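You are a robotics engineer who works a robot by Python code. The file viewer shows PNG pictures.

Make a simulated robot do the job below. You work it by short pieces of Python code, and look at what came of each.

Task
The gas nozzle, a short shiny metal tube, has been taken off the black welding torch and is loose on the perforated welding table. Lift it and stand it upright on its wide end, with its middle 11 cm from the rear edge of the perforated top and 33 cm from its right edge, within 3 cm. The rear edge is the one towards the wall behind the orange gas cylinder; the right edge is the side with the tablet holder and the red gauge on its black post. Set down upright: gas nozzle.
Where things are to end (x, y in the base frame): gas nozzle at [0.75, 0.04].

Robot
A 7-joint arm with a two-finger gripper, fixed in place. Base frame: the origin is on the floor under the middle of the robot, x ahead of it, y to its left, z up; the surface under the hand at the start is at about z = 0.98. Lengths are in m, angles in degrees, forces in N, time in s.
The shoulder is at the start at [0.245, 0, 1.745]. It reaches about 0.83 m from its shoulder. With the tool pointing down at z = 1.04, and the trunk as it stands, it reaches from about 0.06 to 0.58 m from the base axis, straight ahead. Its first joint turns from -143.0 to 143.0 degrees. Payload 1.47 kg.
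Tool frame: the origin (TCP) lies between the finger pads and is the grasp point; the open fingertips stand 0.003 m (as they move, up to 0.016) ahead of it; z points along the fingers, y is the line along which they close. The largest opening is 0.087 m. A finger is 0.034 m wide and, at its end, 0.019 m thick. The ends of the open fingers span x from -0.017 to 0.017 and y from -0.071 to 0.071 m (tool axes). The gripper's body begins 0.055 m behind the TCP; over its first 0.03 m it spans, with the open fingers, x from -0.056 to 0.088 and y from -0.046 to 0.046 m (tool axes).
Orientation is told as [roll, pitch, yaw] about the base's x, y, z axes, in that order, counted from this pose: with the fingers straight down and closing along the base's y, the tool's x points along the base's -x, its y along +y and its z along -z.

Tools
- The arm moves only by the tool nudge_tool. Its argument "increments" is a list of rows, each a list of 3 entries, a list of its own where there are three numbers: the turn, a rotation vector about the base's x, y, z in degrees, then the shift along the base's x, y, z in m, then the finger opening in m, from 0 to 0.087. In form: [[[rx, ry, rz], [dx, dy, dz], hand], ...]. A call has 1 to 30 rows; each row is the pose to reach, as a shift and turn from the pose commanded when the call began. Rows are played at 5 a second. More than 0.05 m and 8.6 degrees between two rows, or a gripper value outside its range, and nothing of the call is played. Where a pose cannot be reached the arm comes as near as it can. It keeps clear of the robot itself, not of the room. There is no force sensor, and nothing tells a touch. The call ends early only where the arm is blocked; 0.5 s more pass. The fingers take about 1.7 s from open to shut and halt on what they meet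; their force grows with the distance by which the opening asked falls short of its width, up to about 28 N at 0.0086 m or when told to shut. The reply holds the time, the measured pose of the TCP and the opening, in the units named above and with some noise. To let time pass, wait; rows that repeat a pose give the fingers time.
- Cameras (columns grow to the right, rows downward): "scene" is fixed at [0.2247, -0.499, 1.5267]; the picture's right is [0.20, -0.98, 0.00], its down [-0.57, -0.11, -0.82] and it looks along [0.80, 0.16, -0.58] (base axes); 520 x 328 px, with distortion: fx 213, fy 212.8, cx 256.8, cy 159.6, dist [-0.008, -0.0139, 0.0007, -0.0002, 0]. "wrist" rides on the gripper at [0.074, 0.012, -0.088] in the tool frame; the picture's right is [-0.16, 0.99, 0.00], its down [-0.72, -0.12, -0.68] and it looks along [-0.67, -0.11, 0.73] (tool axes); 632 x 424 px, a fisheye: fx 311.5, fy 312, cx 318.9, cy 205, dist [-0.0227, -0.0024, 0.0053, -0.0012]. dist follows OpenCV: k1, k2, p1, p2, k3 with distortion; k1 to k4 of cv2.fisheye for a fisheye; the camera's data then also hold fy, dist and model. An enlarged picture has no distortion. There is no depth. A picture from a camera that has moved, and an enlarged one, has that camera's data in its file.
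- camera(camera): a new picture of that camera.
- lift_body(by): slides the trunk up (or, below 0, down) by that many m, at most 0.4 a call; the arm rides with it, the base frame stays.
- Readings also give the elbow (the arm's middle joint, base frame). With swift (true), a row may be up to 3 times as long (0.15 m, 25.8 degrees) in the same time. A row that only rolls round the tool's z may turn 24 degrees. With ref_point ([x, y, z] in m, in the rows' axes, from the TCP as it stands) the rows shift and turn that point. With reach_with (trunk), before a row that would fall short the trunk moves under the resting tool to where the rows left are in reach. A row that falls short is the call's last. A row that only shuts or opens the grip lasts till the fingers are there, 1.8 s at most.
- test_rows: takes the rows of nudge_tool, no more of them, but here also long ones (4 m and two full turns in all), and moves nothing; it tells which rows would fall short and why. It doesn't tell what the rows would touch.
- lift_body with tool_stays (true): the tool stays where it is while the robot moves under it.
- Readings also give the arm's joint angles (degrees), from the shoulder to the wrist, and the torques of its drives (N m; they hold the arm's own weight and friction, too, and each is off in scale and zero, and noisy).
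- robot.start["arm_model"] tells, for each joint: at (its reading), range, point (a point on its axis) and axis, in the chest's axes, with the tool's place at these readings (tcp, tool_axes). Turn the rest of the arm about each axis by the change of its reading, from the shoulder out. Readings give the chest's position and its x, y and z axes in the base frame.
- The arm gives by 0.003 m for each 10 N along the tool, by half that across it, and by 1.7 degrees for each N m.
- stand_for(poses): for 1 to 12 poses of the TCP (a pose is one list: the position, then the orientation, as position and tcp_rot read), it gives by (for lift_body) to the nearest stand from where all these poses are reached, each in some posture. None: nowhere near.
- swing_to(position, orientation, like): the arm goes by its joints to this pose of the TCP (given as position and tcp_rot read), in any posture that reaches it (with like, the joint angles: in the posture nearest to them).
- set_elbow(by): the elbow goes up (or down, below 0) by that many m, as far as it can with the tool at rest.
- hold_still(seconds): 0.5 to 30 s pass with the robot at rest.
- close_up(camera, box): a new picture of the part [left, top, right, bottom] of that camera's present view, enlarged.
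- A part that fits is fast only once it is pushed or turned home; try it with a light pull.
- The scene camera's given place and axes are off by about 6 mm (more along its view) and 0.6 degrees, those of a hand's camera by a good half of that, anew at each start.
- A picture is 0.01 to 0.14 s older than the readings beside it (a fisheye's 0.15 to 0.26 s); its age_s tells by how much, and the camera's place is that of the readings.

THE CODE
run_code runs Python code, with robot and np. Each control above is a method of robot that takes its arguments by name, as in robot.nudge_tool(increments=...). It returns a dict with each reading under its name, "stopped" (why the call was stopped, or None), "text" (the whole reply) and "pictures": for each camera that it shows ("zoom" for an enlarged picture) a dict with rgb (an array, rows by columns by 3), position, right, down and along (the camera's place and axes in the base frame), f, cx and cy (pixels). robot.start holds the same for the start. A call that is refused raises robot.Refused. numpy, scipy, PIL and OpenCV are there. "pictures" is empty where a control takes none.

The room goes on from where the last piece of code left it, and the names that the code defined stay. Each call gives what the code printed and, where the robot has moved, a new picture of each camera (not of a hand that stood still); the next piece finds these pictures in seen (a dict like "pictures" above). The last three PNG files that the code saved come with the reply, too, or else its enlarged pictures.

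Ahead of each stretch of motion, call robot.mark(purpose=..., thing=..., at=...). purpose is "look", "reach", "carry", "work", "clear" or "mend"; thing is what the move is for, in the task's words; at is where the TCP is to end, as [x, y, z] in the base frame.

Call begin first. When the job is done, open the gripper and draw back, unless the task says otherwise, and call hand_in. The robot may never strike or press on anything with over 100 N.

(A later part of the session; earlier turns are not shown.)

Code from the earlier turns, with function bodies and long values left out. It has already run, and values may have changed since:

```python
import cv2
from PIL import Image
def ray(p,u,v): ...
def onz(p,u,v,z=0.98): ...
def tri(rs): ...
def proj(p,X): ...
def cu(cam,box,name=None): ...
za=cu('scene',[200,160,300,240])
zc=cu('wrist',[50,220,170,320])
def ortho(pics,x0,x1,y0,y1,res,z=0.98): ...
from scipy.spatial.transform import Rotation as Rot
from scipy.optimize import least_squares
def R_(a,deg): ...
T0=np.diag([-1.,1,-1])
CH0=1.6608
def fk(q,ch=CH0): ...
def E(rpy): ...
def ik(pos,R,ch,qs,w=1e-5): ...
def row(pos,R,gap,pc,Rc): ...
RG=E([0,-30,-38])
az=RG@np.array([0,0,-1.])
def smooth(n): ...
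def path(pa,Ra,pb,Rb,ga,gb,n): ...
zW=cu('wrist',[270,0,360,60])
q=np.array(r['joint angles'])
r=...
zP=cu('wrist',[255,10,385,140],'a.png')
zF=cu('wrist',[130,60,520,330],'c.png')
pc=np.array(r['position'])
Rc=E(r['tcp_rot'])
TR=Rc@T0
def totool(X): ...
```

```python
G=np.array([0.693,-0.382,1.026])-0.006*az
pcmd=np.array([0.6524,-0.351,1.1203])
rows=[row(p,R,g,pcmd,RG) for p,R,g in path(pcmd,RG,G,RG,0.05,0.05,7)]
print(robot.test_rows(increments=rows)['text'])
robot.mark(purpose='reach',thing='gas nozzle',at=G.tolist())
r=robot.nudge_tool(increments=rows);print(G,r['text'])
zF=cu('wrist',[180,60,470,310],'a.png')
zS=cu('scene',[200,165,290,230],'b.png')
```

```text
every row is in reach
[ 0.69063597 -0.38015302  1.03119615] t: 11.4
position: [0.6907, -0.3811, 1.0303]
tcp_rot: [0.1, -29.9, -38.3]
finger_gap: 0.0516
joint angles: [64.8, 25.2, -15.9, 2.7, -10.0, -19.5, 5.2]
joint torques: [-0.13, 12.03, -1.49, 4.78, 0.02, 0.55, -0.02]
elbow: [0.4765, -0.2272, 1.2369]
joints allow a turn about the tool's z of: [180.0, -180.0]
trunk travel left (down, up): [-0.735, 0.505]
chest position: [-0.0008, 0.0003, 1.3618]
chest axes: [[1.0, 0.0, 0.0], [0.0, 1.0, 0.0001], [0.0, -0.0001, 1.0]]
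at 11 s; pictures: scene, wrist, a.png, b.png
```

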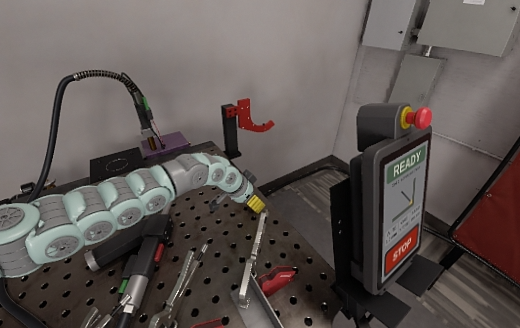

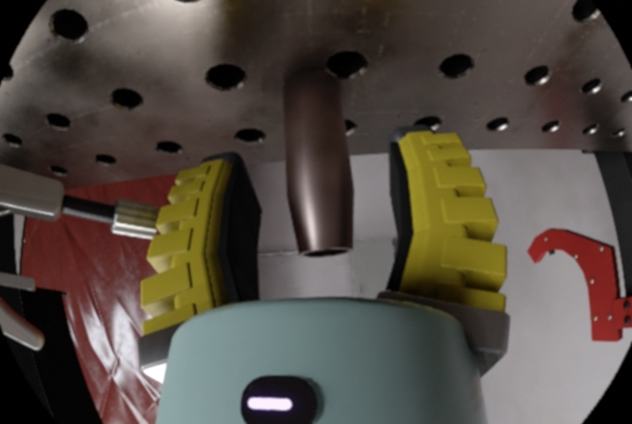

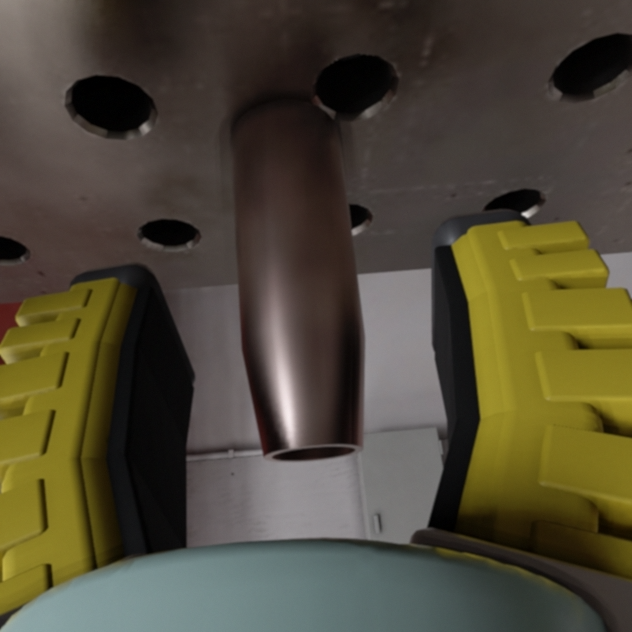

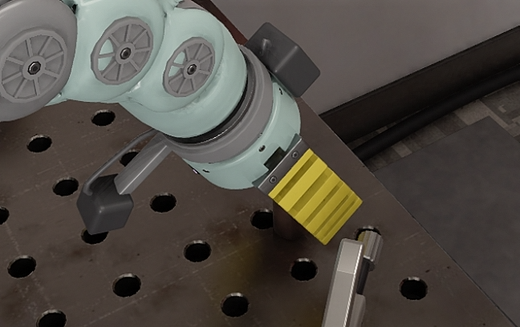

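```python
zF0=zF
pc=np.array(r['position']);TR=E(r['tcp_rot'])@T0
top,e=tri([ray(zF,312,452),ray(zW,313,160),ray(zP,331,529)]);print(top,e,totool(top))
print('foot',onz(zF,231,135),onz(zF,341,125),onz(zF,286,97))
r=robot.nudge_tool(increments=[[[0,0,0],[0,0,0],0.012]]);print(r['text'])
zF=cu('wrist',[180,60,470,310],'a.png')
zS=cu('scene',[200,165,290,230],'b.png')
```

```text
[ 0.69357698 -0.3804815   1.05203672] [np.float64(0.0004003461812785194), np.float64(0.0018253944318824794), np.float64(0.0014489123664596958)] [-0.01246044  0.00229973 -0.01790512]
foot [ 0.68147891 -0.3861601   0.98      ] [ 0.6987456  -0.36819588  0.98      ] [ 0.68339898 -0.36989487  0.98      ]
t: 12.5
position: [0.6908, -0.381, 1.0305]
tcp_rot: [0.1, -29.9, -38.3]
finger_gap: 0.0181
joint angles: [64.9, 25.1, -16.0, 2.8, -10.2, -19.6, 5.2]
joint torques: [-0.05, 10.06, -1.04, 1.85, -0.06, 0.02, 0.03]
elbow: [0.4765, -0.2272, 1.2369]
joints allow a turn about the tool's z of: [180.0, -180.0]
trunk travel left (down, up): [-0.735, 0.505]
chest position: [-0.0007, 0.0002, 1.3619]
chest axes: [[1.0, 0.0, 0.0002], [0.0, 1.0, -0.0001], [-0.0002, 0.0001, 1.0]]
at 13 s; pictures: scene, wrist, a.png, b.png
```

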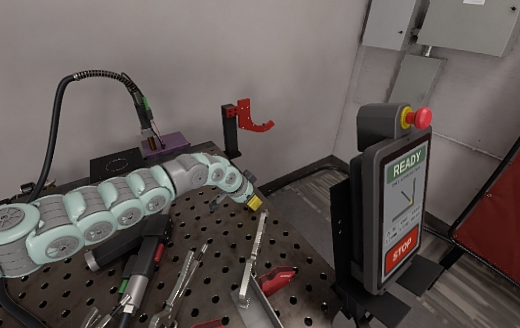

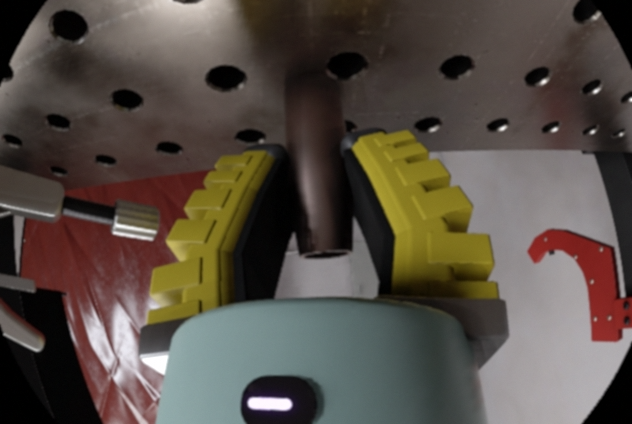

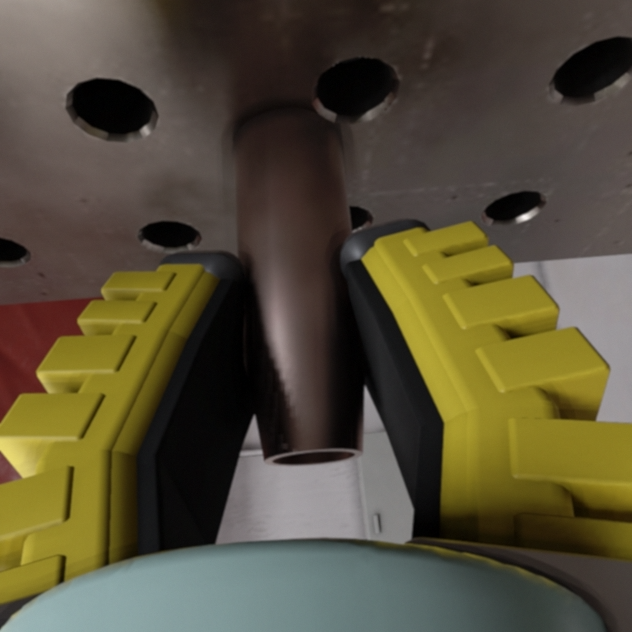

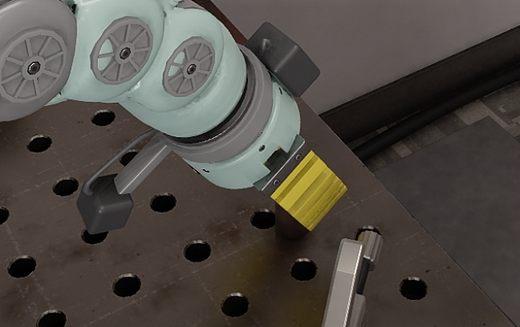

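```python
zG=zF;rG=r
def ss(t,a,b):
    u=np.clip((t-a)/(b-a),0,1);return 3*u*u-2*u**3
H=np.array([0.747,0.044,1.06]);n=22;pl=[]
for t in np.arange(1,n+1)/n:
    s=ss(t,0.14,0.9)
    xy=G[:2]+(H[:2]-G[:2])*s
    z=G[2]+(1.118-G[2])*ss(t,0,0.3)+(H[2]-1.118)*ss(t,0.72,1)
    pl.append((np.r_[xy,z],E([0,-30,-38+38*s]),0.012))
q=np.array(r['joint angles'])
for p,R,g in pl:
    q,e=ik(p,R,1.3619,q);print(p.round(3),q.round(0),round(e,4),fk(q,1.3619)[2][:,2].min().round(3))
rows=[row(p,R,g,G,RG) for p,R,g in pl]
tx=robot.test_rows(increments=rows)['text'];print(tx)
if 'every row' in tx:
    robot.mark(purpose='carry',thing='gas nozzle',at=[0.747,0.044,1.03])
    r=robot.nudge_tool(increments=rows);print(r['text'])
    zF=cu('wrist',[180,60,470,310],'a.png')
    zS=cu('scene',[80,140,190,220],'b.png')
```

```text
[ 0.691 -0.38   1.037] [ 66.  25. -17.   3. -11. -20.   5.] 0.0 1.143
[ 0.691 -0.38   1.05 ] [ 68.  26. -18.   3. -11. -21.   6.] 0.0 1.156
[ 0.691 -0.38   1.069] [ 70.  26. -20.   3. -11. -22.   7.] 0.0 1.175
[ 0.691 -0.376  1.088] [ 73.  27. -22.   4. -11. -23.   8.] 0.0 1.194
[ 0.693 -0.365  1.105] [ 77.  27. -25.   4. -11. -24.   9.] 0.0 1.211
[ 0.695 -0.346  1.116] [ 81.  27. -29.   5. -13. -25.  10.] 0.0 1.222
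[ 0.698 -0.321  1.118] [ 85.  27. -33.   5. -15. -25.  11.] 0.0 1.224
[ 0.702 -0.292  1.118] [ 84.  23. -36.   8. -26. -28.   7.] 0.0 1.224
[ 0.707 -0.258  1.118] [ 75.  18. -36.  13. -39. -31.  -3.] 0.0 1.222
[ 0.712 -0.222  1.118] [ 66.  16. -36.  16. -45. -32.  -9.] 0.0 1.211
[ 0.717 -0.185  1.118] [ 58.  15. -36.  18. -50. -33. -13.] 0.0 1.205
[ 0.722 -0.147  1.118] [ 50.  14. -36.  20. -53. -33. -15.] 0.0 1.202
[ 0.727 -0.109  1.118] [ 44.  14. -36.  20. -55. -33. -16.] 0.0 1.2
[ 0.731 -0.074  1.118] [ 39.  14. -36.  21. -56. -33. -15.] 0.0 1.199
[ 0.736 -0.041  1.118] [ 35.  14. -36.  21. -57. -33. -14.] 0.0 1.2
[ 0.74  -0.012  1.118] [ 32.  14. -36.  20. -57. -33. -13.] 0.0 1.2
[0.743 0.012 1.113] [ 30.  14. -36.  20. -56. -33. -11.] 0.0 1.2
[0.745 0.03  1.102] [ 29.  14. -35.  19. -55. -32.  -9.] 0.0 1.196
[0.747 0.041 1.088] [ 28.  13. -34.  19. -53. -31.  -8.] 0.0 1.192
[0.747 0.044 1.074] [ 27.  13. -34.  18. -52. -30.  -8.] 0.0 1.18
[0.747 0.044 1.064] [ 27.  12. -33.  18. -52. -30.  -8.] 0.0 1.17
[0.747 0.044 1.06 ] [ 27.  12. -33.  18. -51. -29.  -8.] 0.0 1.166
every row is in reach
t: 17.4
position: [0.7463, 0.0439, 1.0595]
tcp_rot: [-0.2, -30.2, 0.0]
finger_gap: 0.0167
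joint angles: [21.5, 12.5, -29.1, 19.6, -46.8, -30.3, -8.5]
joint torques: [-0.19, 10.12, -4.42, 3.11, 0.11, 0.76, 0.02]
elbow: [0.4878, 0.0704, 1.1911]
joints allow a turn about the tool's z of: [180.0, -160.0]
trunk travel left (down, up): [-0.735, 0.505]
chest position: [-0.0002, -0.0005, 1.3614]
chest axes: [[1.0, 0.0, 0.0], [0.0, 1.0, 0.0], [0.0, 0.0, 1.0]]
at 17 s; pictures: scene, wrist, a.png, b.png
```

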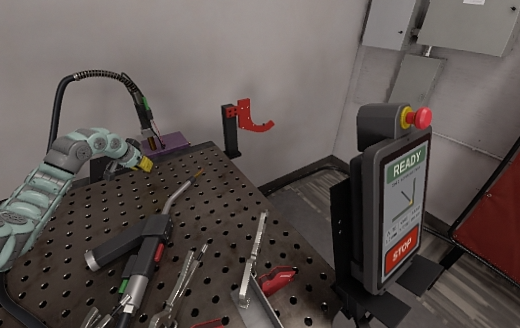

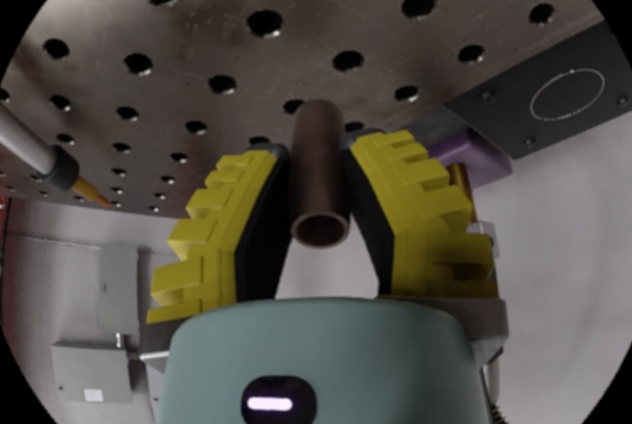

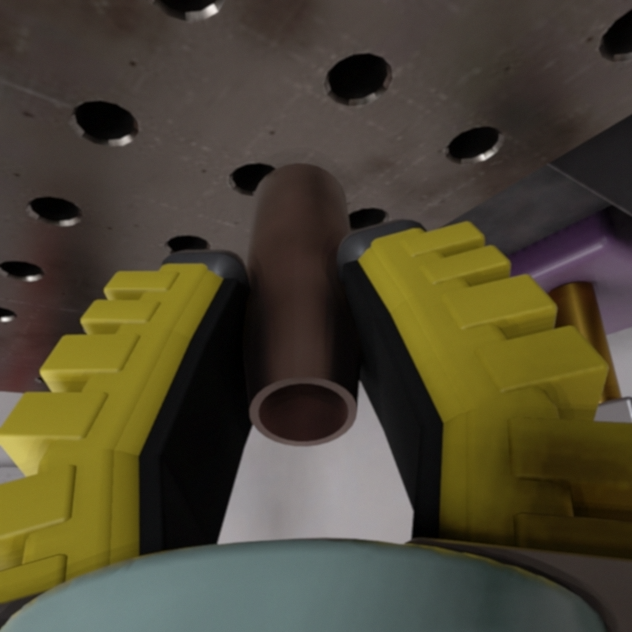

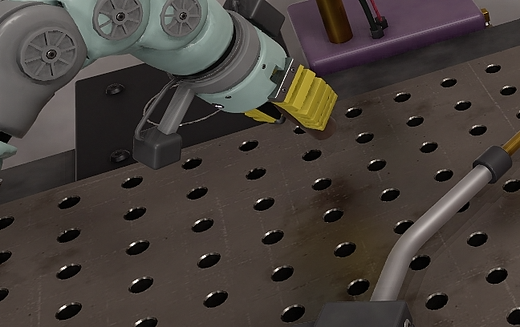

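```python
rH=r
zN=cu('wrist',[240,90,400,260],'a.png')
zS=cu('scene',[120,145,175,185],'b.png')
print({a:b for a,b in zN.items() if a!='rgb'})
im=np.clip(zN['rgb'].astype(float)*2.2,0,255).astype(np.uint8)
Image.fromarray(im).resize((1264,1264),Image.BICUBIC).save('a.png')
im=np.clip(zS['rgb'].astype(float)*2.0,0,255).astype(np.uint8)
Image.fromarray(im).resize((1040,656),Image.BICUBIC).save('b.png')
im=np.clip(zF0['rgb'].astype(float)*2.0,0,255).astype(np.uint8)
Image.fromarray(im).resize((1264,1264),Image.BICUBIC).save('c.png')
```

```text
{'position': array([0.6399, 0.0574, 1.0966]), 'right': array([0.1361, 0.9876, 0.0782]), 'down': array([ 0.2832, -0.1143,  0.9522]), 'along': array([ 0.9493, -0.1074, -0.2953]), 'f': 1088.2, 'cx': 311.5, 'cy': 433.0, 'age_s': 0.178}
at 17 s; pictures: a.png, b.png, c.png
```

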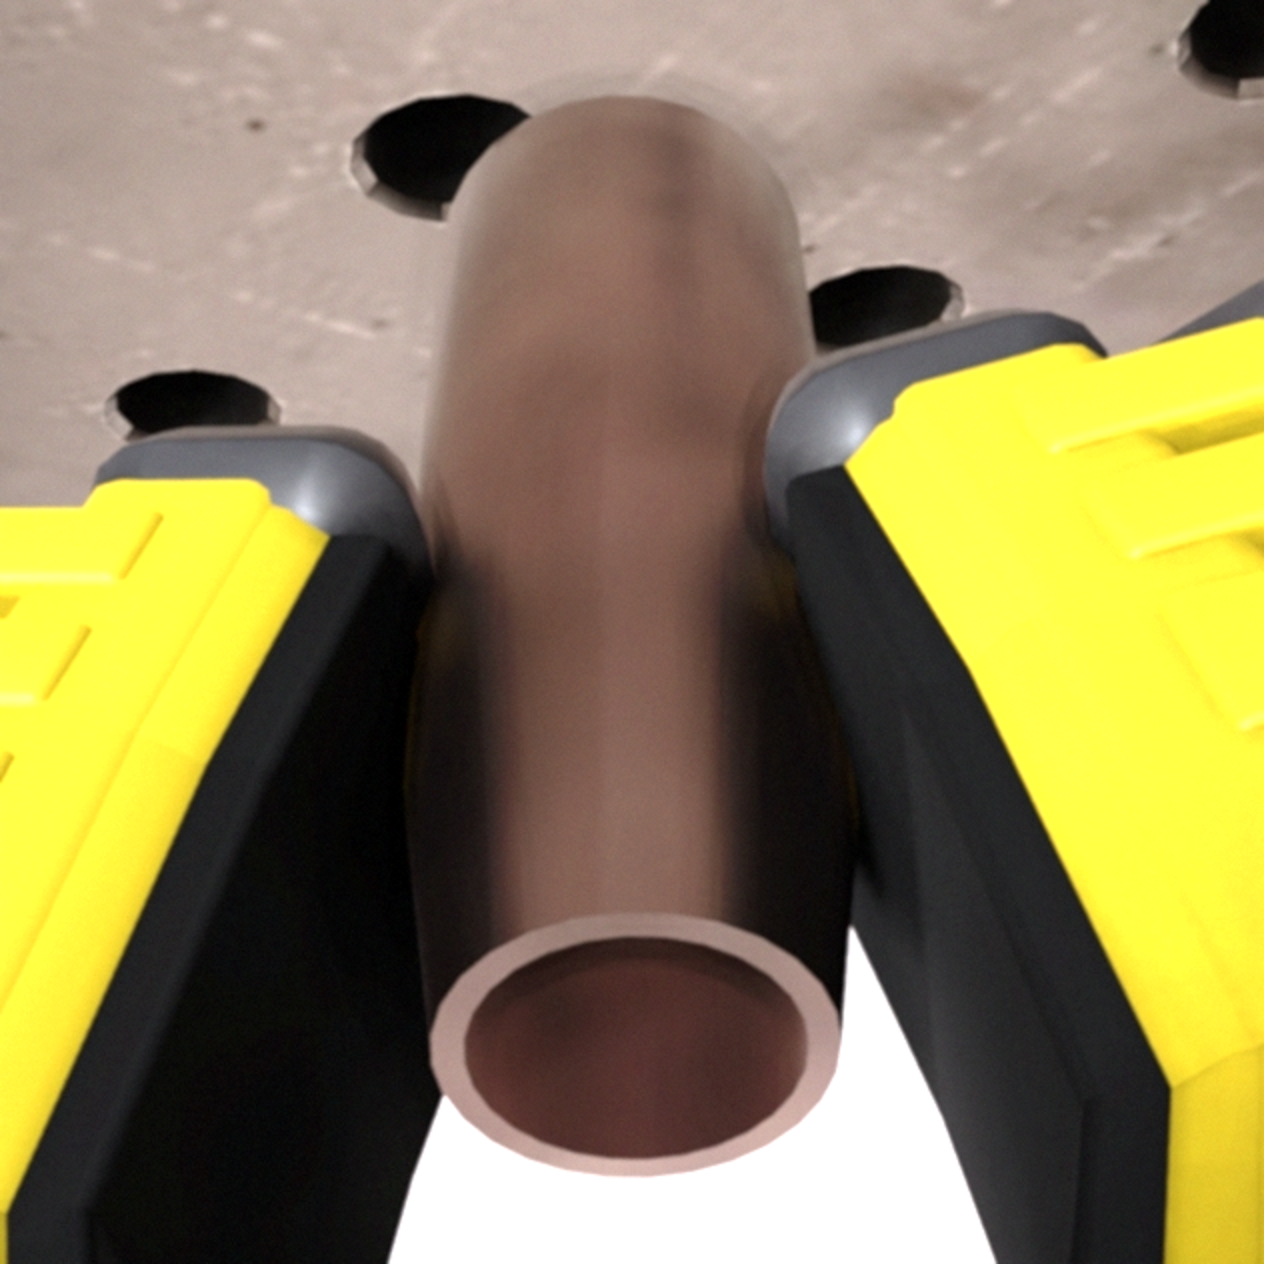

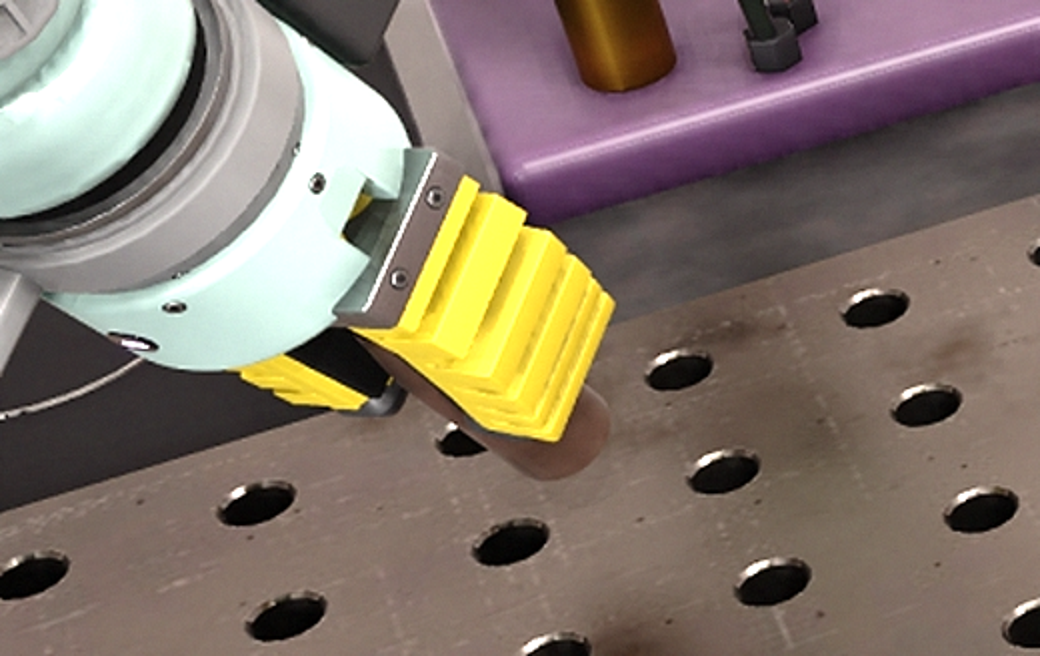

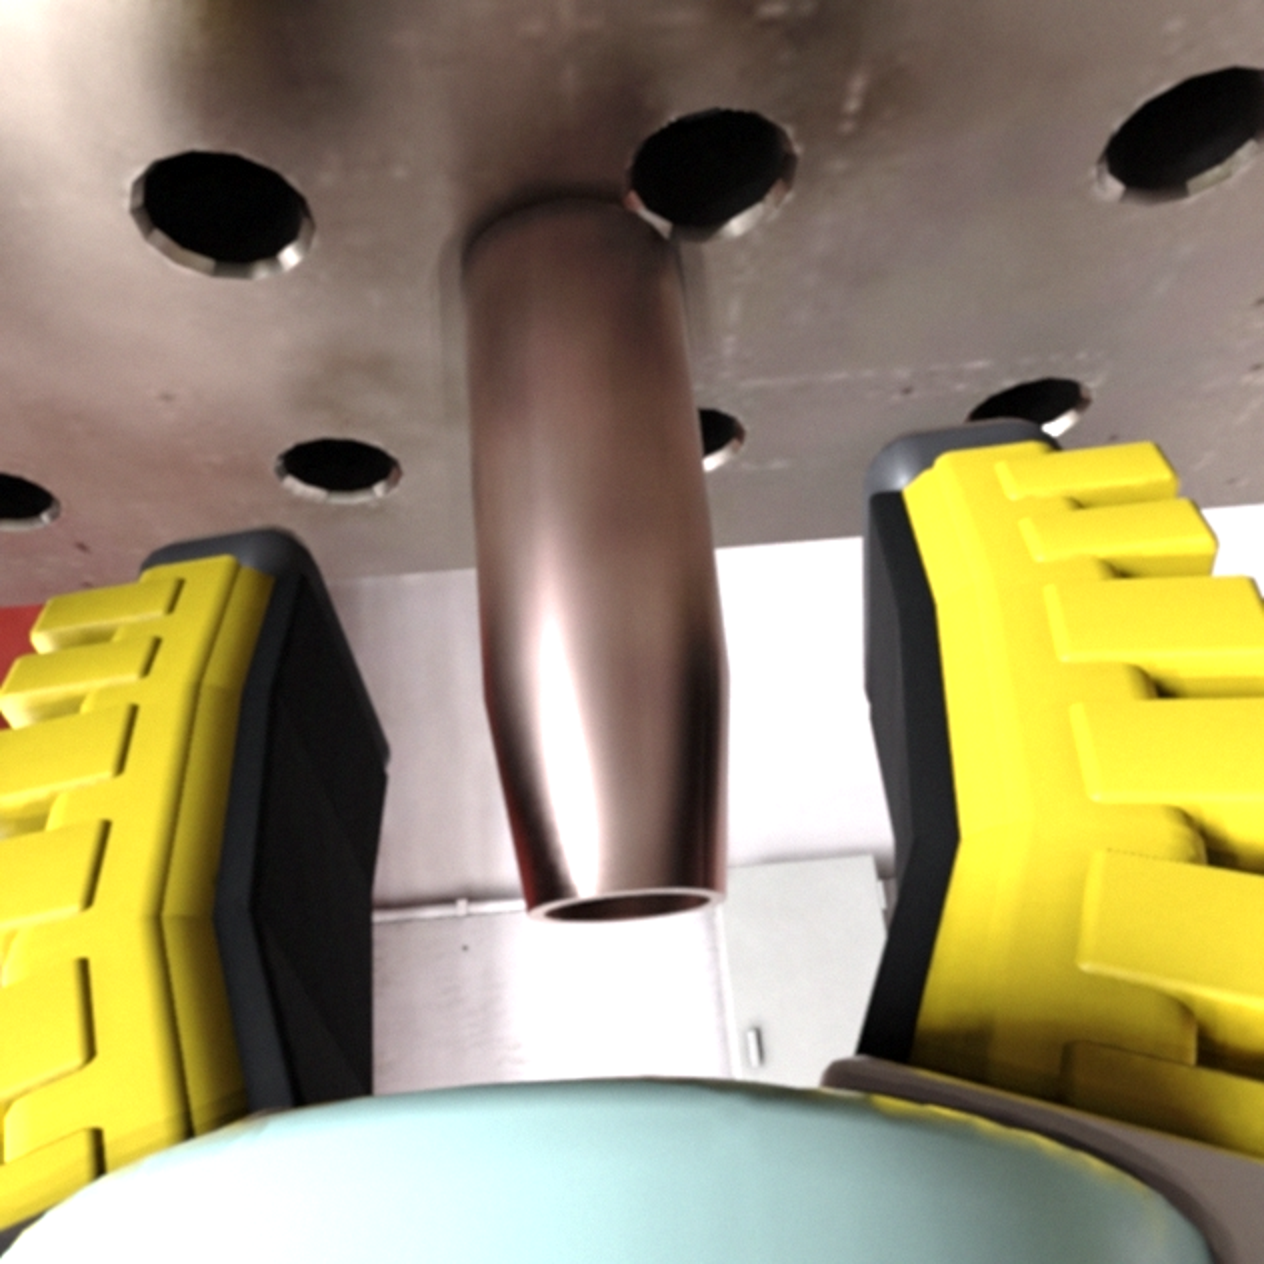

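```python
def rays2(p,pts): return [ray(p,(u-0.5)/2,(v-0.5)/2) for u,v in pts]
def axis_(a,b): 
    v=np.array([np.tan(a),np.tan(b),1.]);return v/np.linalg.norm(v)
def circ_res(rs,c,n,rad):
    u=np.cross(n,[0,1,0]);u/=np.linalg.norm(u);w=np.cross(n,u)
    th=np.linspace(0,2*np.pi,1440);C=c+rad*(np.outer(np.cos(th),u)+np.outer(np.sin(th),w))
    return [np.min(np.linalg.norm(np.cross(C-o,d),axis=1)) for o,d in rs]
def side_res(rs,c,n,rad):
    return [abs((c-o)@np.cross(d,n))/np.linalg.norm(np.cross(d,n))-rad for o,d in rs]
T1=rays2(zF0,[(526,912),(725,897),(630,920),(620,889)]);B1=rays2(zF0,[(575,199),(500,218),(650,218)]);S1=rays2(zF0,[(468,350),(478,570),(484,690),(688,320),(712,530),(727,670)])
def f1(x):
    c=np.array([x[0],x[1],0.98]);n=axis_(x[5],x[6])
    return np.r_[circ_res(T1,c+n*x[2],n,x[3]),circ_res(B1,c,n,x[4]),side_res(S1,c,n,x[4]),0.02*x[5],0.02*x[6]]*1000
s=least_squares(f1,[0.691,-0.38,0.072,0.0095,0.0125,0,0],diff_step=None,x_scale=[1e-3]*5+[1e-2]*2);print(s.x.round(4),s.fun.round(2))
Ln,rt,rb=s.x[2:5]
T2=rays2(zN,[(430,1050),(840,1040),(635,912),(635,1177),(500,944),(770,941),(500,1143),(770,1143)]);B2=rays2(zN,[(625,96),(530,117),(470,170),(720,120),(780,178)]);S2=rays2(zN,[(440,330),(425,470),(405,780),(808,290)])
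def f2(x):
    c=x[:3];n=axis_(x[3],x[4])
    return np.r_[circ_res(T2,c+n*Ln,n,rt),circ_res(B2,c,n,rb),side_res(S2,c,n,rb)]*1000
s2=least_squares(f2,[0.765,0.044,1.018,-0.5,0],x_scale=[1e-3]*3+[1e-2]*2);print(s2.x[:3].round(4),np.degrees(s2.x[3:]),s2.fun.round(2))
pc=np.array(rH['position']);TR=E(rH['tcp_rot'])@T0
cB=s2.x[:3];nA=axis_(*s2.x[3:])
print('tool: bottom',totool(cB),'top',totool(cB+nA*Ln),'axis',TR.T@nA)
print('scene proj bottom',2*proj(zS,cB),'top',2*proj(zS,cB+nA*Ln),'tcp',2*proj(zS,pc))
for pitch in [-10,-5,0,5]:
  for by in [-0.3,-0.26,-0.22]:
    for x in [0.75,0.735]:
        q,e=ik(np.array([x,0.044,1.03]),E([0,pitch,0]),CH0+by,np.array(rH['joint angles']))
        print(pitch,by,x,q.round(1),round(e,4))
```

```text
[ 0.6922 -0.3794  0.0726  0.0096  0.0124 -0.0019 -0.0012] [ 0.05  0.03  0.03  0.06  0.11  0.19  0.08 -0.07  0.02  0.01  0.13  0.03
 -0.14 -0.04 -0.02]
[0.7737 0.0458 1.0107] [-27.95030577   0.26527981] [ 0.19  0.09  0.02  0.07  0.14  0.03  0.03  0.01  0.14  0.08  0.19  0.04
  0.02 -0.06  0.05 -0.44  0.11]
tool: bottom [0.0009217  0.00207557 0.0559722 ] top [-0.00192633  0.00211925 -0.01652531] axis [-3.92541549e-02  6.01974799e-04 -9.99229077e-01]
scene proj bottom [523.01430736 443.96957049] top [341.06164118 310.48333448] tcp [391.29173277 349.15955976]
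-10 -0.3 0.75 [ 16.7  21.4 -16.3  10.5 -15.8 -33.2   8. ] 0.0
-10 -0.3 0.735 [ 20.8  19.4 -20.5  12.7 -23.3 -34.6   5.8] 0.0
-10 -0.26 0.75 [ 13.8  21.  -13.5   8.7 -13.6 -30.1   8.3] 0.0
-10 -0.26 0.735 [ 18.9  18.7 -18.   11.1 -21.  -31.8   6.6] 0.0
-10 -0.22 0.75 [  7.7  21.5  -8.7   5.7  -8.9 -26.2   8.5] 0.0
-10 -0.22 0.735 [ 15.1  18.9 -14.3   8.9 -16.7 -28.4   7.9] 0.0
-5 -0.3 0.75 [  9.6  24.3 -10.3   7.3  -6.9 -32.7   8.7] 0.0
-5 -0.3 0.735 [ 16.   22.  -15.6  10.2 -13.7 -34.8   8.4] 0.0
-5 -0.26 0.75 [  4.   24.5  -6.2   4.5  -4.2 -28.9   7.8] 0.0
-5 -0.26 0.735 [ 13.   21.6 -12.8   8.4 -11.6 -31.7   8.5] 0.0
-5 -0.22 0.75 [ -5.   25.3  -0.1   0.3  -0.5 -23.8   5.3] 0.005
-5 -0.22 0.735 [  6.3  22.2  -7.7   5.2  -6.8 -27.6   8.2] 0.0
0 -0.3 0.75 [ -4.8  28.8  -0.1   0.6  -0.  -29.4   5. ] 0.003
0 -0.3 0.735 [  7.9  25.   -9.    6.5  -4.7 -33.9   8.6] 0.0
0 -0.26 0.75 [ -4.9  27.1  -0.    0.5  -0.  -27.2   4.9] 0.0088
0 -0.26 0.735 [  0.6  25.5  -3.8   3.1  -1.8 -29.7   6.9] 0.0001
0 -0.22 0.75 [ -4.9  25.5  -0.    0.4  -0.  -24.9   4.9] 0.0171
0 -0.22 0.735 [ -5.   25.4  -0.    0.5  -0.  -25.6   5.1] 0.007
5 -0.3 0.75 [ -4.7  28.9   0.    0.6   0.4 -30.3   4.7] 0.0156
5 -0.3 0.735 [ -4.8  28.8  -0.    0.7   0.4 -31.    4.9] 0.0054
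5 -0.26 0.75 [ -4.7  27.3   0.    0.6   0.4 -28.2   4.7] 0.0213
5 -0.26 0.735 [ -4.9  27.2   0.    0.6   0.4 -28.9   4.8] 0.0112
5 -0.22 0.75 [ -4.7  25.6   0.    0.5   0.4 -26.    4.7] 0.0293
5 -0.22 0.735 [ -4.9  25.5   0.    0.5   0.4 -26.6   4.8] 0.0192
at 17 s; pictures: none, as the robot has not moved
```

```python
for u,v in [(104,123),(358,79),(254,179),(474,144),(54,211),(366,219)]:
    print('hole',onz(zF,u,v).round(4))
wH=seen['wrist']
o=ortho([wH,zF],0.62,1.1,-0.25,0.3,0.0006);Image.fromarray(o).save('a.png')
bt=totool(cB);at=TR.T@nA
print(bt,at)
def Rfor(yaw):
    # hand rotation that makes the nozzle vertical
    R=E(rH['tcp_rot']);ax=np.cross(nA,[0,0,1]);ang=np.arcsin(np.linalg.norm(ax))
    return E([0,0,yaw])@Rot.from_rotvec(ax/np.linalg.norm(ax)*ang).as_matrix()@R
RV=Rfor(0);print(Rot.from_matrix(RV).as_euler('xyz',degrees=True))
RH=E([0,-30,0])
for xy in [(0.748,0.043),(0.744,0.045),(0.74,0.048)]:
  for dz in [0.02,0]:
    p=np.array([*xy,0.98+dz])-RV@T0@bt
    for by in [-0.3,-0.33]:
        q,e=ik(p,RV,CH0+by,np.array(rH['joint angles']));print(p.round(4),by,q.round(1),round(e,4))
    print(robot.test_rows(increments=[row(a,b,0.012,H,RH) for a,b,_ in path(H,RH,p,RV,0,0,8)])['text'])
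```

```text
hole [ 0.7655 -0.0066  0.98  ]
hole [0.765  0.0651 0.98  ]
hole [0.801  0.0289 0.98  ]
hole [0.8003 0.1009 0.98  ]
hole [ 0.8019 -0.0426  0.98  ]
hole [0.8363 0.0654 0.98  ]
[0.0009217  0.00207557 0.0559722 ] [-3.92541549e-02  6.01974799e-04 -9.99229077e-01]
[ 0.03451722 -2.2496754  -0.06752462]
[0.7467 0.0409 1.056 ] -0.3 [  8.3  25.9  -9.1   6.8  -4.2 -34.5   8.4] 0.0
[0.7467 0.0409 1.056 ] -0.33 [  9.5  26.8  -9.9   7.6  -3.9 -36.4   8.8] 0.0
every row is in reach
[0.7467 0.0409 1.036 ] -0.3 [  6.7  25.7  -7.9   5.9  -3.9 -32.9   8. ] 0.0
[0.7467 0.0409 1.036 ] -0.33 [  8.8  26.2  -9.5   7.1  -4.2 -35.1   8.5] 0.0
every row is in reach
[0.7427 0.0429 1.056 ] -0.3 [ 10.2  25.3 -10.7   7.8  -5.7 -35.2   8.9] 0.0
[0.7427 0.0429 1.056 ] -0.33 [ 11.1  26.2 -11.4   8.5  -5.2 -37.    9.3] 0.0
every row is in reach
[0.7427 0.0429 1.036 ] -0.3 [  8.9  24.9  -9.7   7.   -5.4 -33.7   8.6] 0.0
[0.7427 0.0429 1.036 ] -0.33 [ 10.6  25.5 -11.    8.1  -5.6 -35.8   9.1] 0.0
every row is in reach
[0.7387 0.0459 1.056 ] -0.3 [ 11.6  24.7 -12.1   8.6  -7.2 -35.8   9.4] 0.0
[0.7387 0.0459 1.056 ] -0.33 [ 12.4  25.6 -12.8   9.3  -6.6 -37.6   9.8] 0.0
every row is in reach
[0.7387 0.0459 1.036 ] -0.3 [ 10.5  24.3 -11.2   7.8  -7.  -34.4   9.2] 0.0
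[0.7387 0.0459 1.036 ] -0.33 [ 12.   25.  -12.4   8.8  -7.1 -36.4   9.5] 0.0
every row is in reach
at 17 s; pictures: scene, wrist, a.png
```

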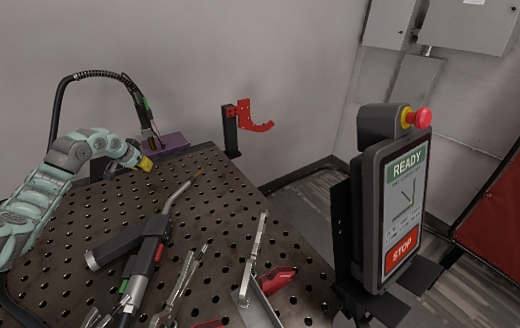

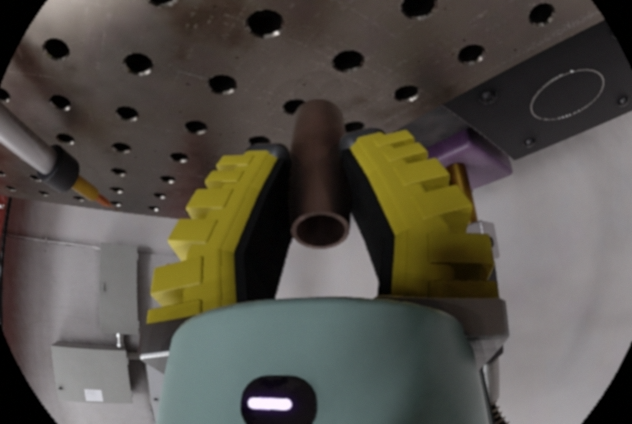

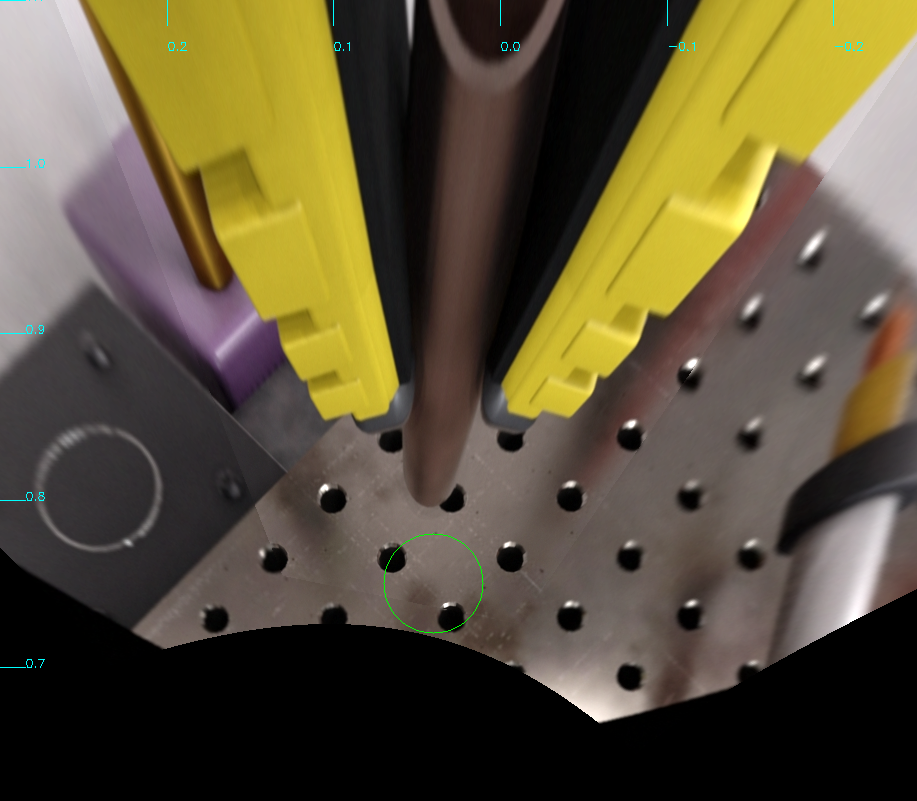

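```python
RVc=Rot.from_matrix(RV@E(rH['tcp_rot']).T@RH).as_matrix()
print(Rot.from_matrix(RVc).as_euler('xyz',degrees=True))
RVc=E([0.1,-2.2,0])
b0=H+RH@T0@bt;b1=np.array([0.750,0.043,0.990])
pl=[(b-R@T0@bt,R,g) for b,R,g in path(b0,RH,b1,RVc,0.012,0.012,9)]
rows=[row(p,R,g,H,RH) for p,R,g in pl]
tx=robot.test_rows(increments=rows)['text'];print(tx,pl[-1][0])
if 'every row' in tx:
    robot.mark(purpose='carry',thing='gas nozzle',at=(pl[-1][0]-[0,0,0.01]).tolist())
    r=robot.nudge_tool(increments=rows);print(r['text'])
    H2=pl[-1][0]
    zN2=cu('wrist',[240,90,400,260])
    zS2=cu('scene',[120,150,175,190])
    Image.fromarray(np.clip(zN2['rgb'].astype(float)*2.2,0,255).astype(np.uint8)).resize((1264,1264),Image.BICUBIC).save('a.png')
    Image.fromarray(np.clip(zS2['rgb'].astype(float)*2.0,0,255).astype(np.uint8)).resize((1040,656),Image.BICUBIC).save('b.png')
```

```text
[ 0.2344865  -2.04967708 -0.06670548]
every row is in reach [0.74877251 0.04082674 1.04596262]
t: 19.8
position: [0.749, 0.0419, 1.0459]
tcp_rot: [0.1, -2.2, 0.1]
finger_gap: 0.0167
joint angles: [12.4, 29.0, -11.6, 1.1, -1.5, -29.8, 10.7]
joint torques: [0.44, 13.33, -0.24, 4.04, -0.13, 0.15, 0.07]
elbow: [0.5822, 0.0112, 1.2864]
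joints allow a turn about the tool's z of: [170.0, -180.0]
trunk travel left (down, up): [-0.735, 0.505]
chest position: [-0.0003, -0.0006, 1.3614]
chest axes: [[1.0, 0.0, -0.0001], [0.0, 1.0, -0.0002], [0.0001, 0.0002, 1.0]]
at 20 s; pictures: scene, wrist, a.png, b.png
```

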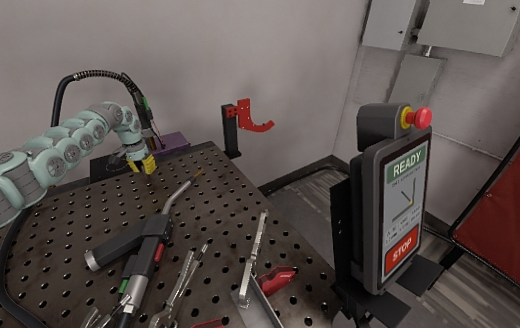

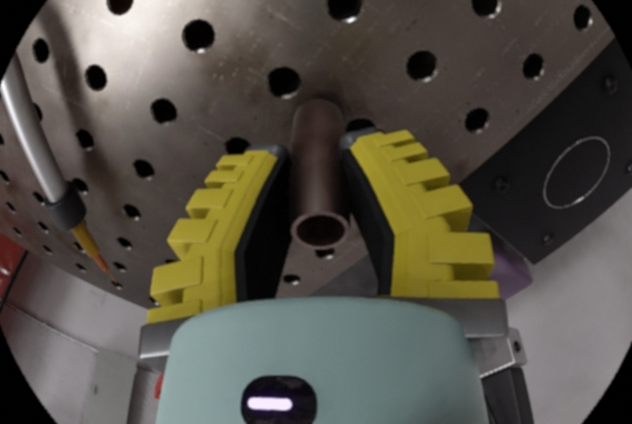

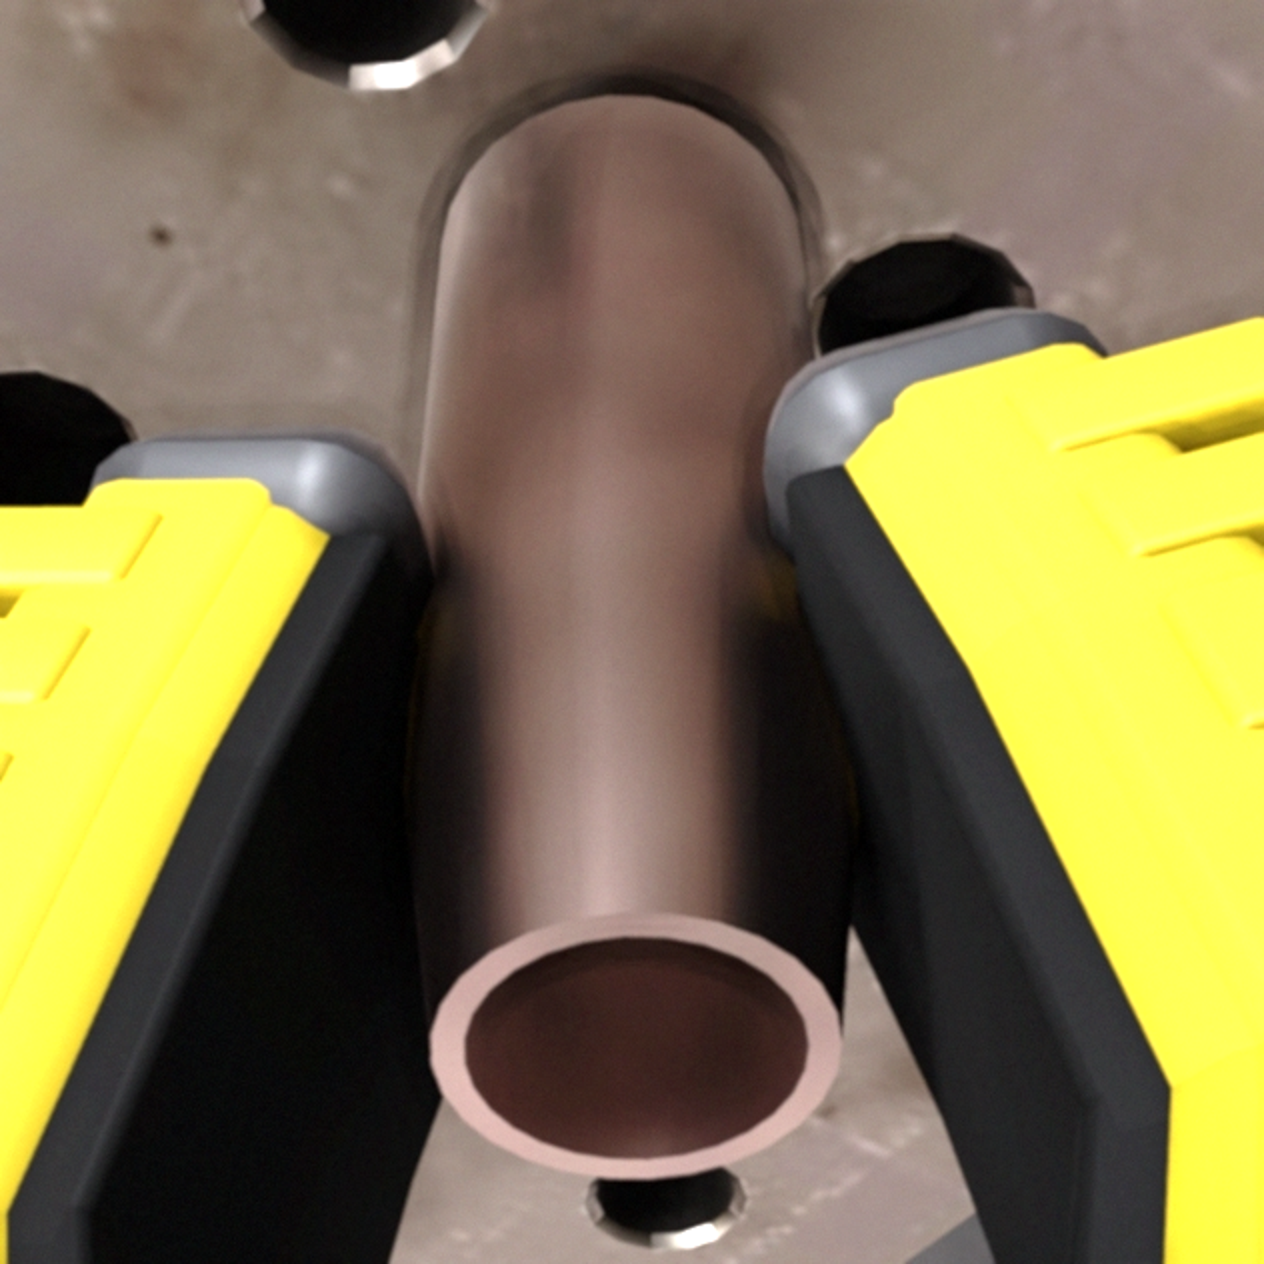

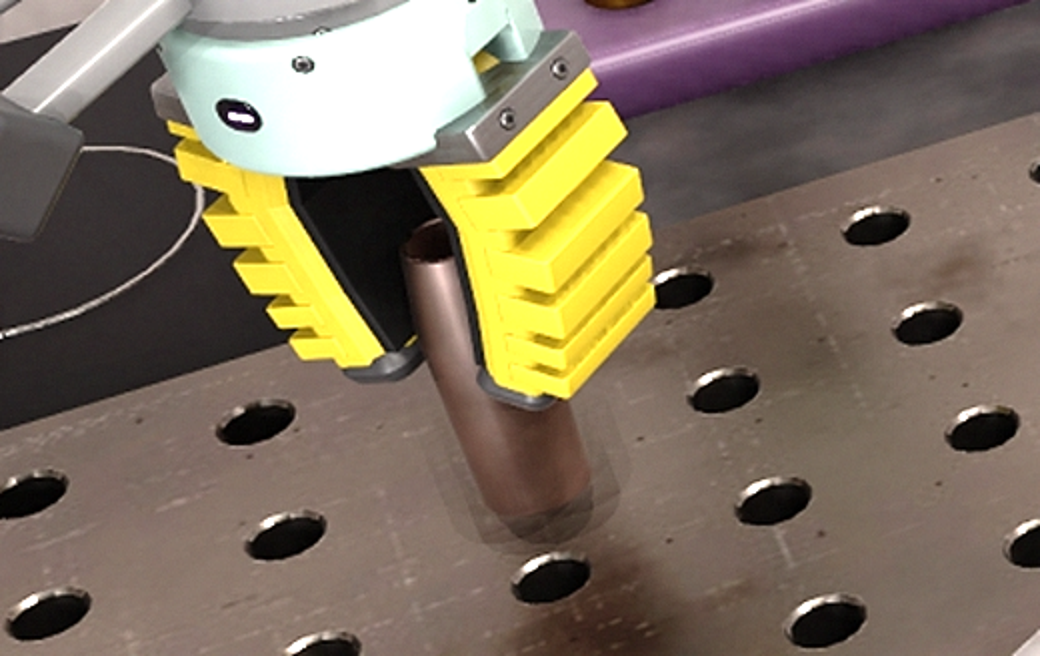

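```python
pc=np.array(r['position']);TR=E(r['tcp_rot'])@T0
cB=pc+TR@bt;nA=TR@at;print(cB,nA)
a,b=2*proj(zS2,cB),2*proj(zS2,cB+nA*Ln);print(a,b,b-a)
im=np.clip(zS2['rgb'].astype(float)*2.0,0,255).astype(np.uint8);im=cv2.resize(im,(1040,656),interpolation=cv2.INTER_CUBIC)
sh=np.array([441,240])-b
for h,rad in [(0,rb),(0.05,rb),(Ln,rt)]:
    pts=np.array([2*proj(zS2,cB+nA*h+rad*np.array([np.cos(t),np.sin(t),0]))+sh for t in np.linspace(0,6.283,40)]).astype(np.int32)
    cv2.polylines(im,[pts],True,(0,255,0),1)
Image.fromarray(im).save('a.png')
w2=seen['wrist']
zT=cu('wrist',[130,0,470,170],'b.png')
Image.fromarray(ortho([w2,zT],0.62,0.9,-0.1,0.2,0.0004)).save('c.png')
print(robot.test_rows(increments=[[[0,0,0],[0,0,-0.006],0.012],[[0,0,0],[0,0,-0.0105],0.012]])['text'])
```

```text
[0.7502237  0.0440754  0.98993738] [ 8.69016162e-04 -1.14049399e-03  9.99998972e-01]
[494.97547839 492.30180279] [397.83956944 245.59685615] [ -97.13590896 -246.70494664]
every row is in reach
at 20 s; pictures: scene, wrist, a.png, b.png, c.png
```

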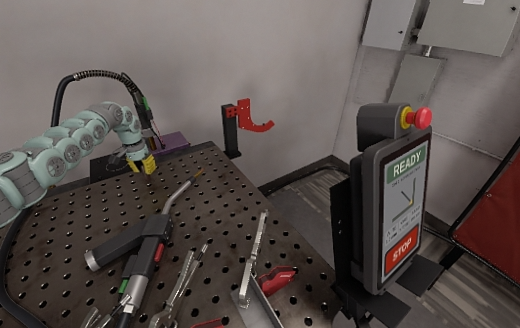

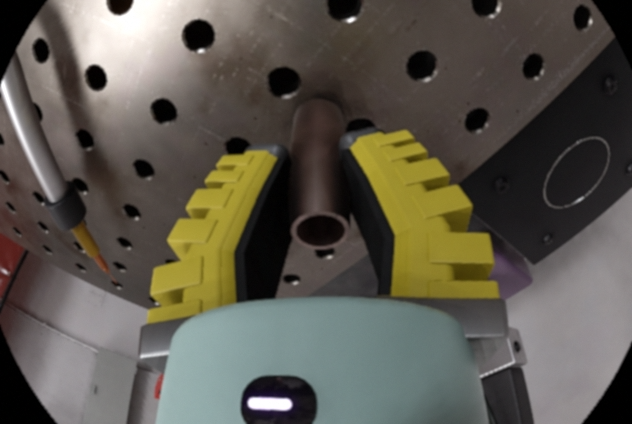

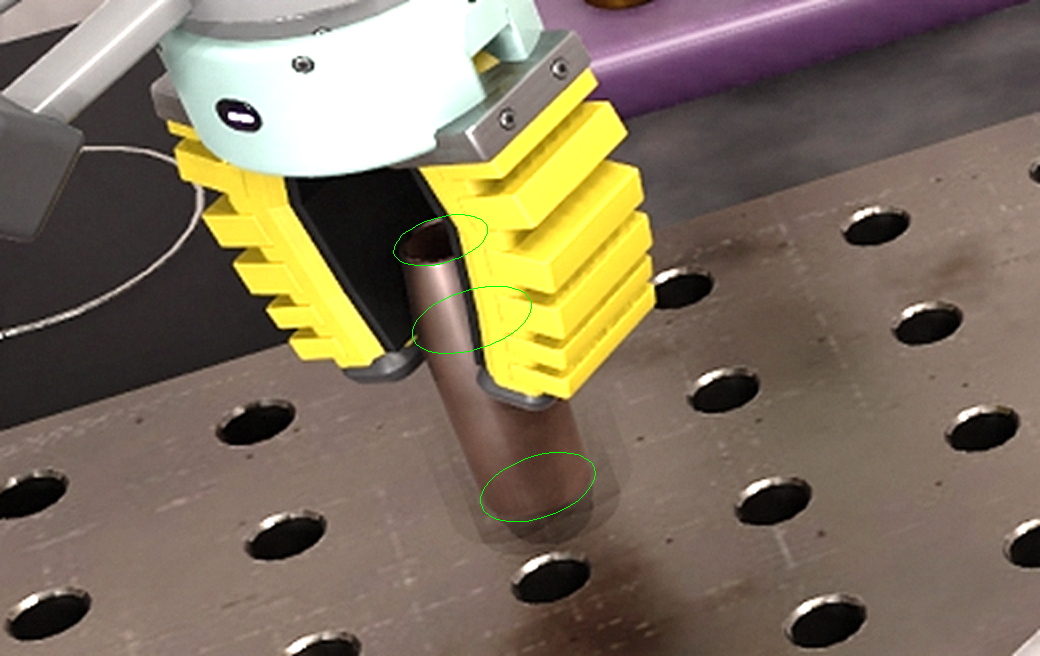

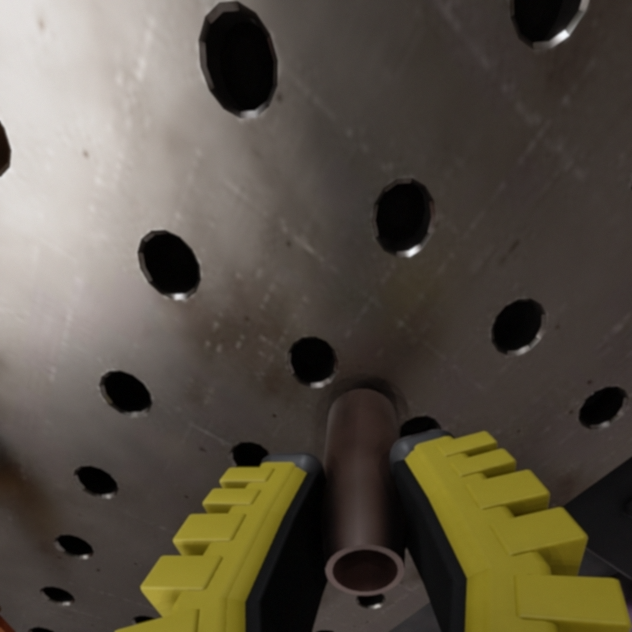

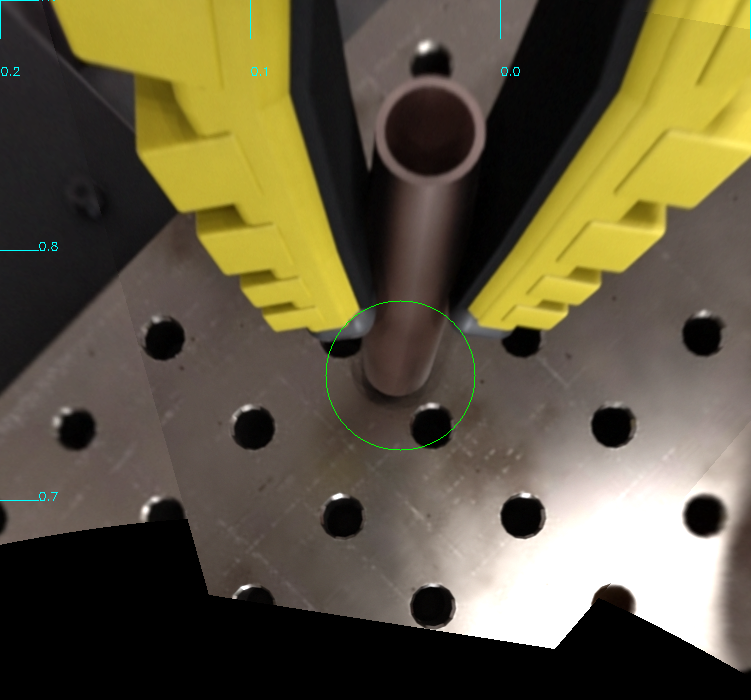

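```python
r=robot.nudge_tool(increments=[[[0,0,0],[0,-0.0003,-0.004],0.012],[[0,0,0],[0,-0.0007,-0.008],0.012],[[0,0,0],[0,-0.001,-0.0103],0.012],[[0,0,0],[0,-0.001,-0.0113],0.012]]);print(r['text'])
H3=H2+[0,-0.001,-0.0113];print(H3)
zN3=cu('wrist',[240,90,400,260])
zS3=cu('scene',[120,150,175,190])
Image.fromarray(np.clip(zN3['rgb'].astype(float)*2.2,0,255).astype(np.uint8)).resize((1264,1264),Image.BICUBIC).save('a.png')
Image.fromarray(np.clip(zS3['rgb'].astype(float)*2.0,0,255).astype(np.uint8)).resize((1040,656),Image.BICUBIC).save('b.png')
```

```text
t: 20.8
position: [0.7477, 0.04, 1.0343]
tcp_rot: [0.1, -2.2, 0.1]
finger_gap: 0.018
joint angles: [11.0, 28.8, -10.6, 0.8, -1.7, -29.1, 10.0]
joint torques: [0.23, 8.5, 0.93, 0.71, -0.26, 0.05, 0.06]
elbow: [0.5853, 0.0133, 1.2807]
joints allow a turn about the tool's z of: [170.0, -180.0]
trunk travel left (down, up): [-0.735, 0.505]
chest position: [-0.0, -0.0005, 1.3615]
chest axes: [[1.0, 0.0, 0.0004], [0.0, 1.0, 0.0001], [-0.0004, -0.0001, 1.0]]
[0.74877251 0.03982674 1.03466262]
at 21 s; pictures: scene, wrist, a.png, b.png
```

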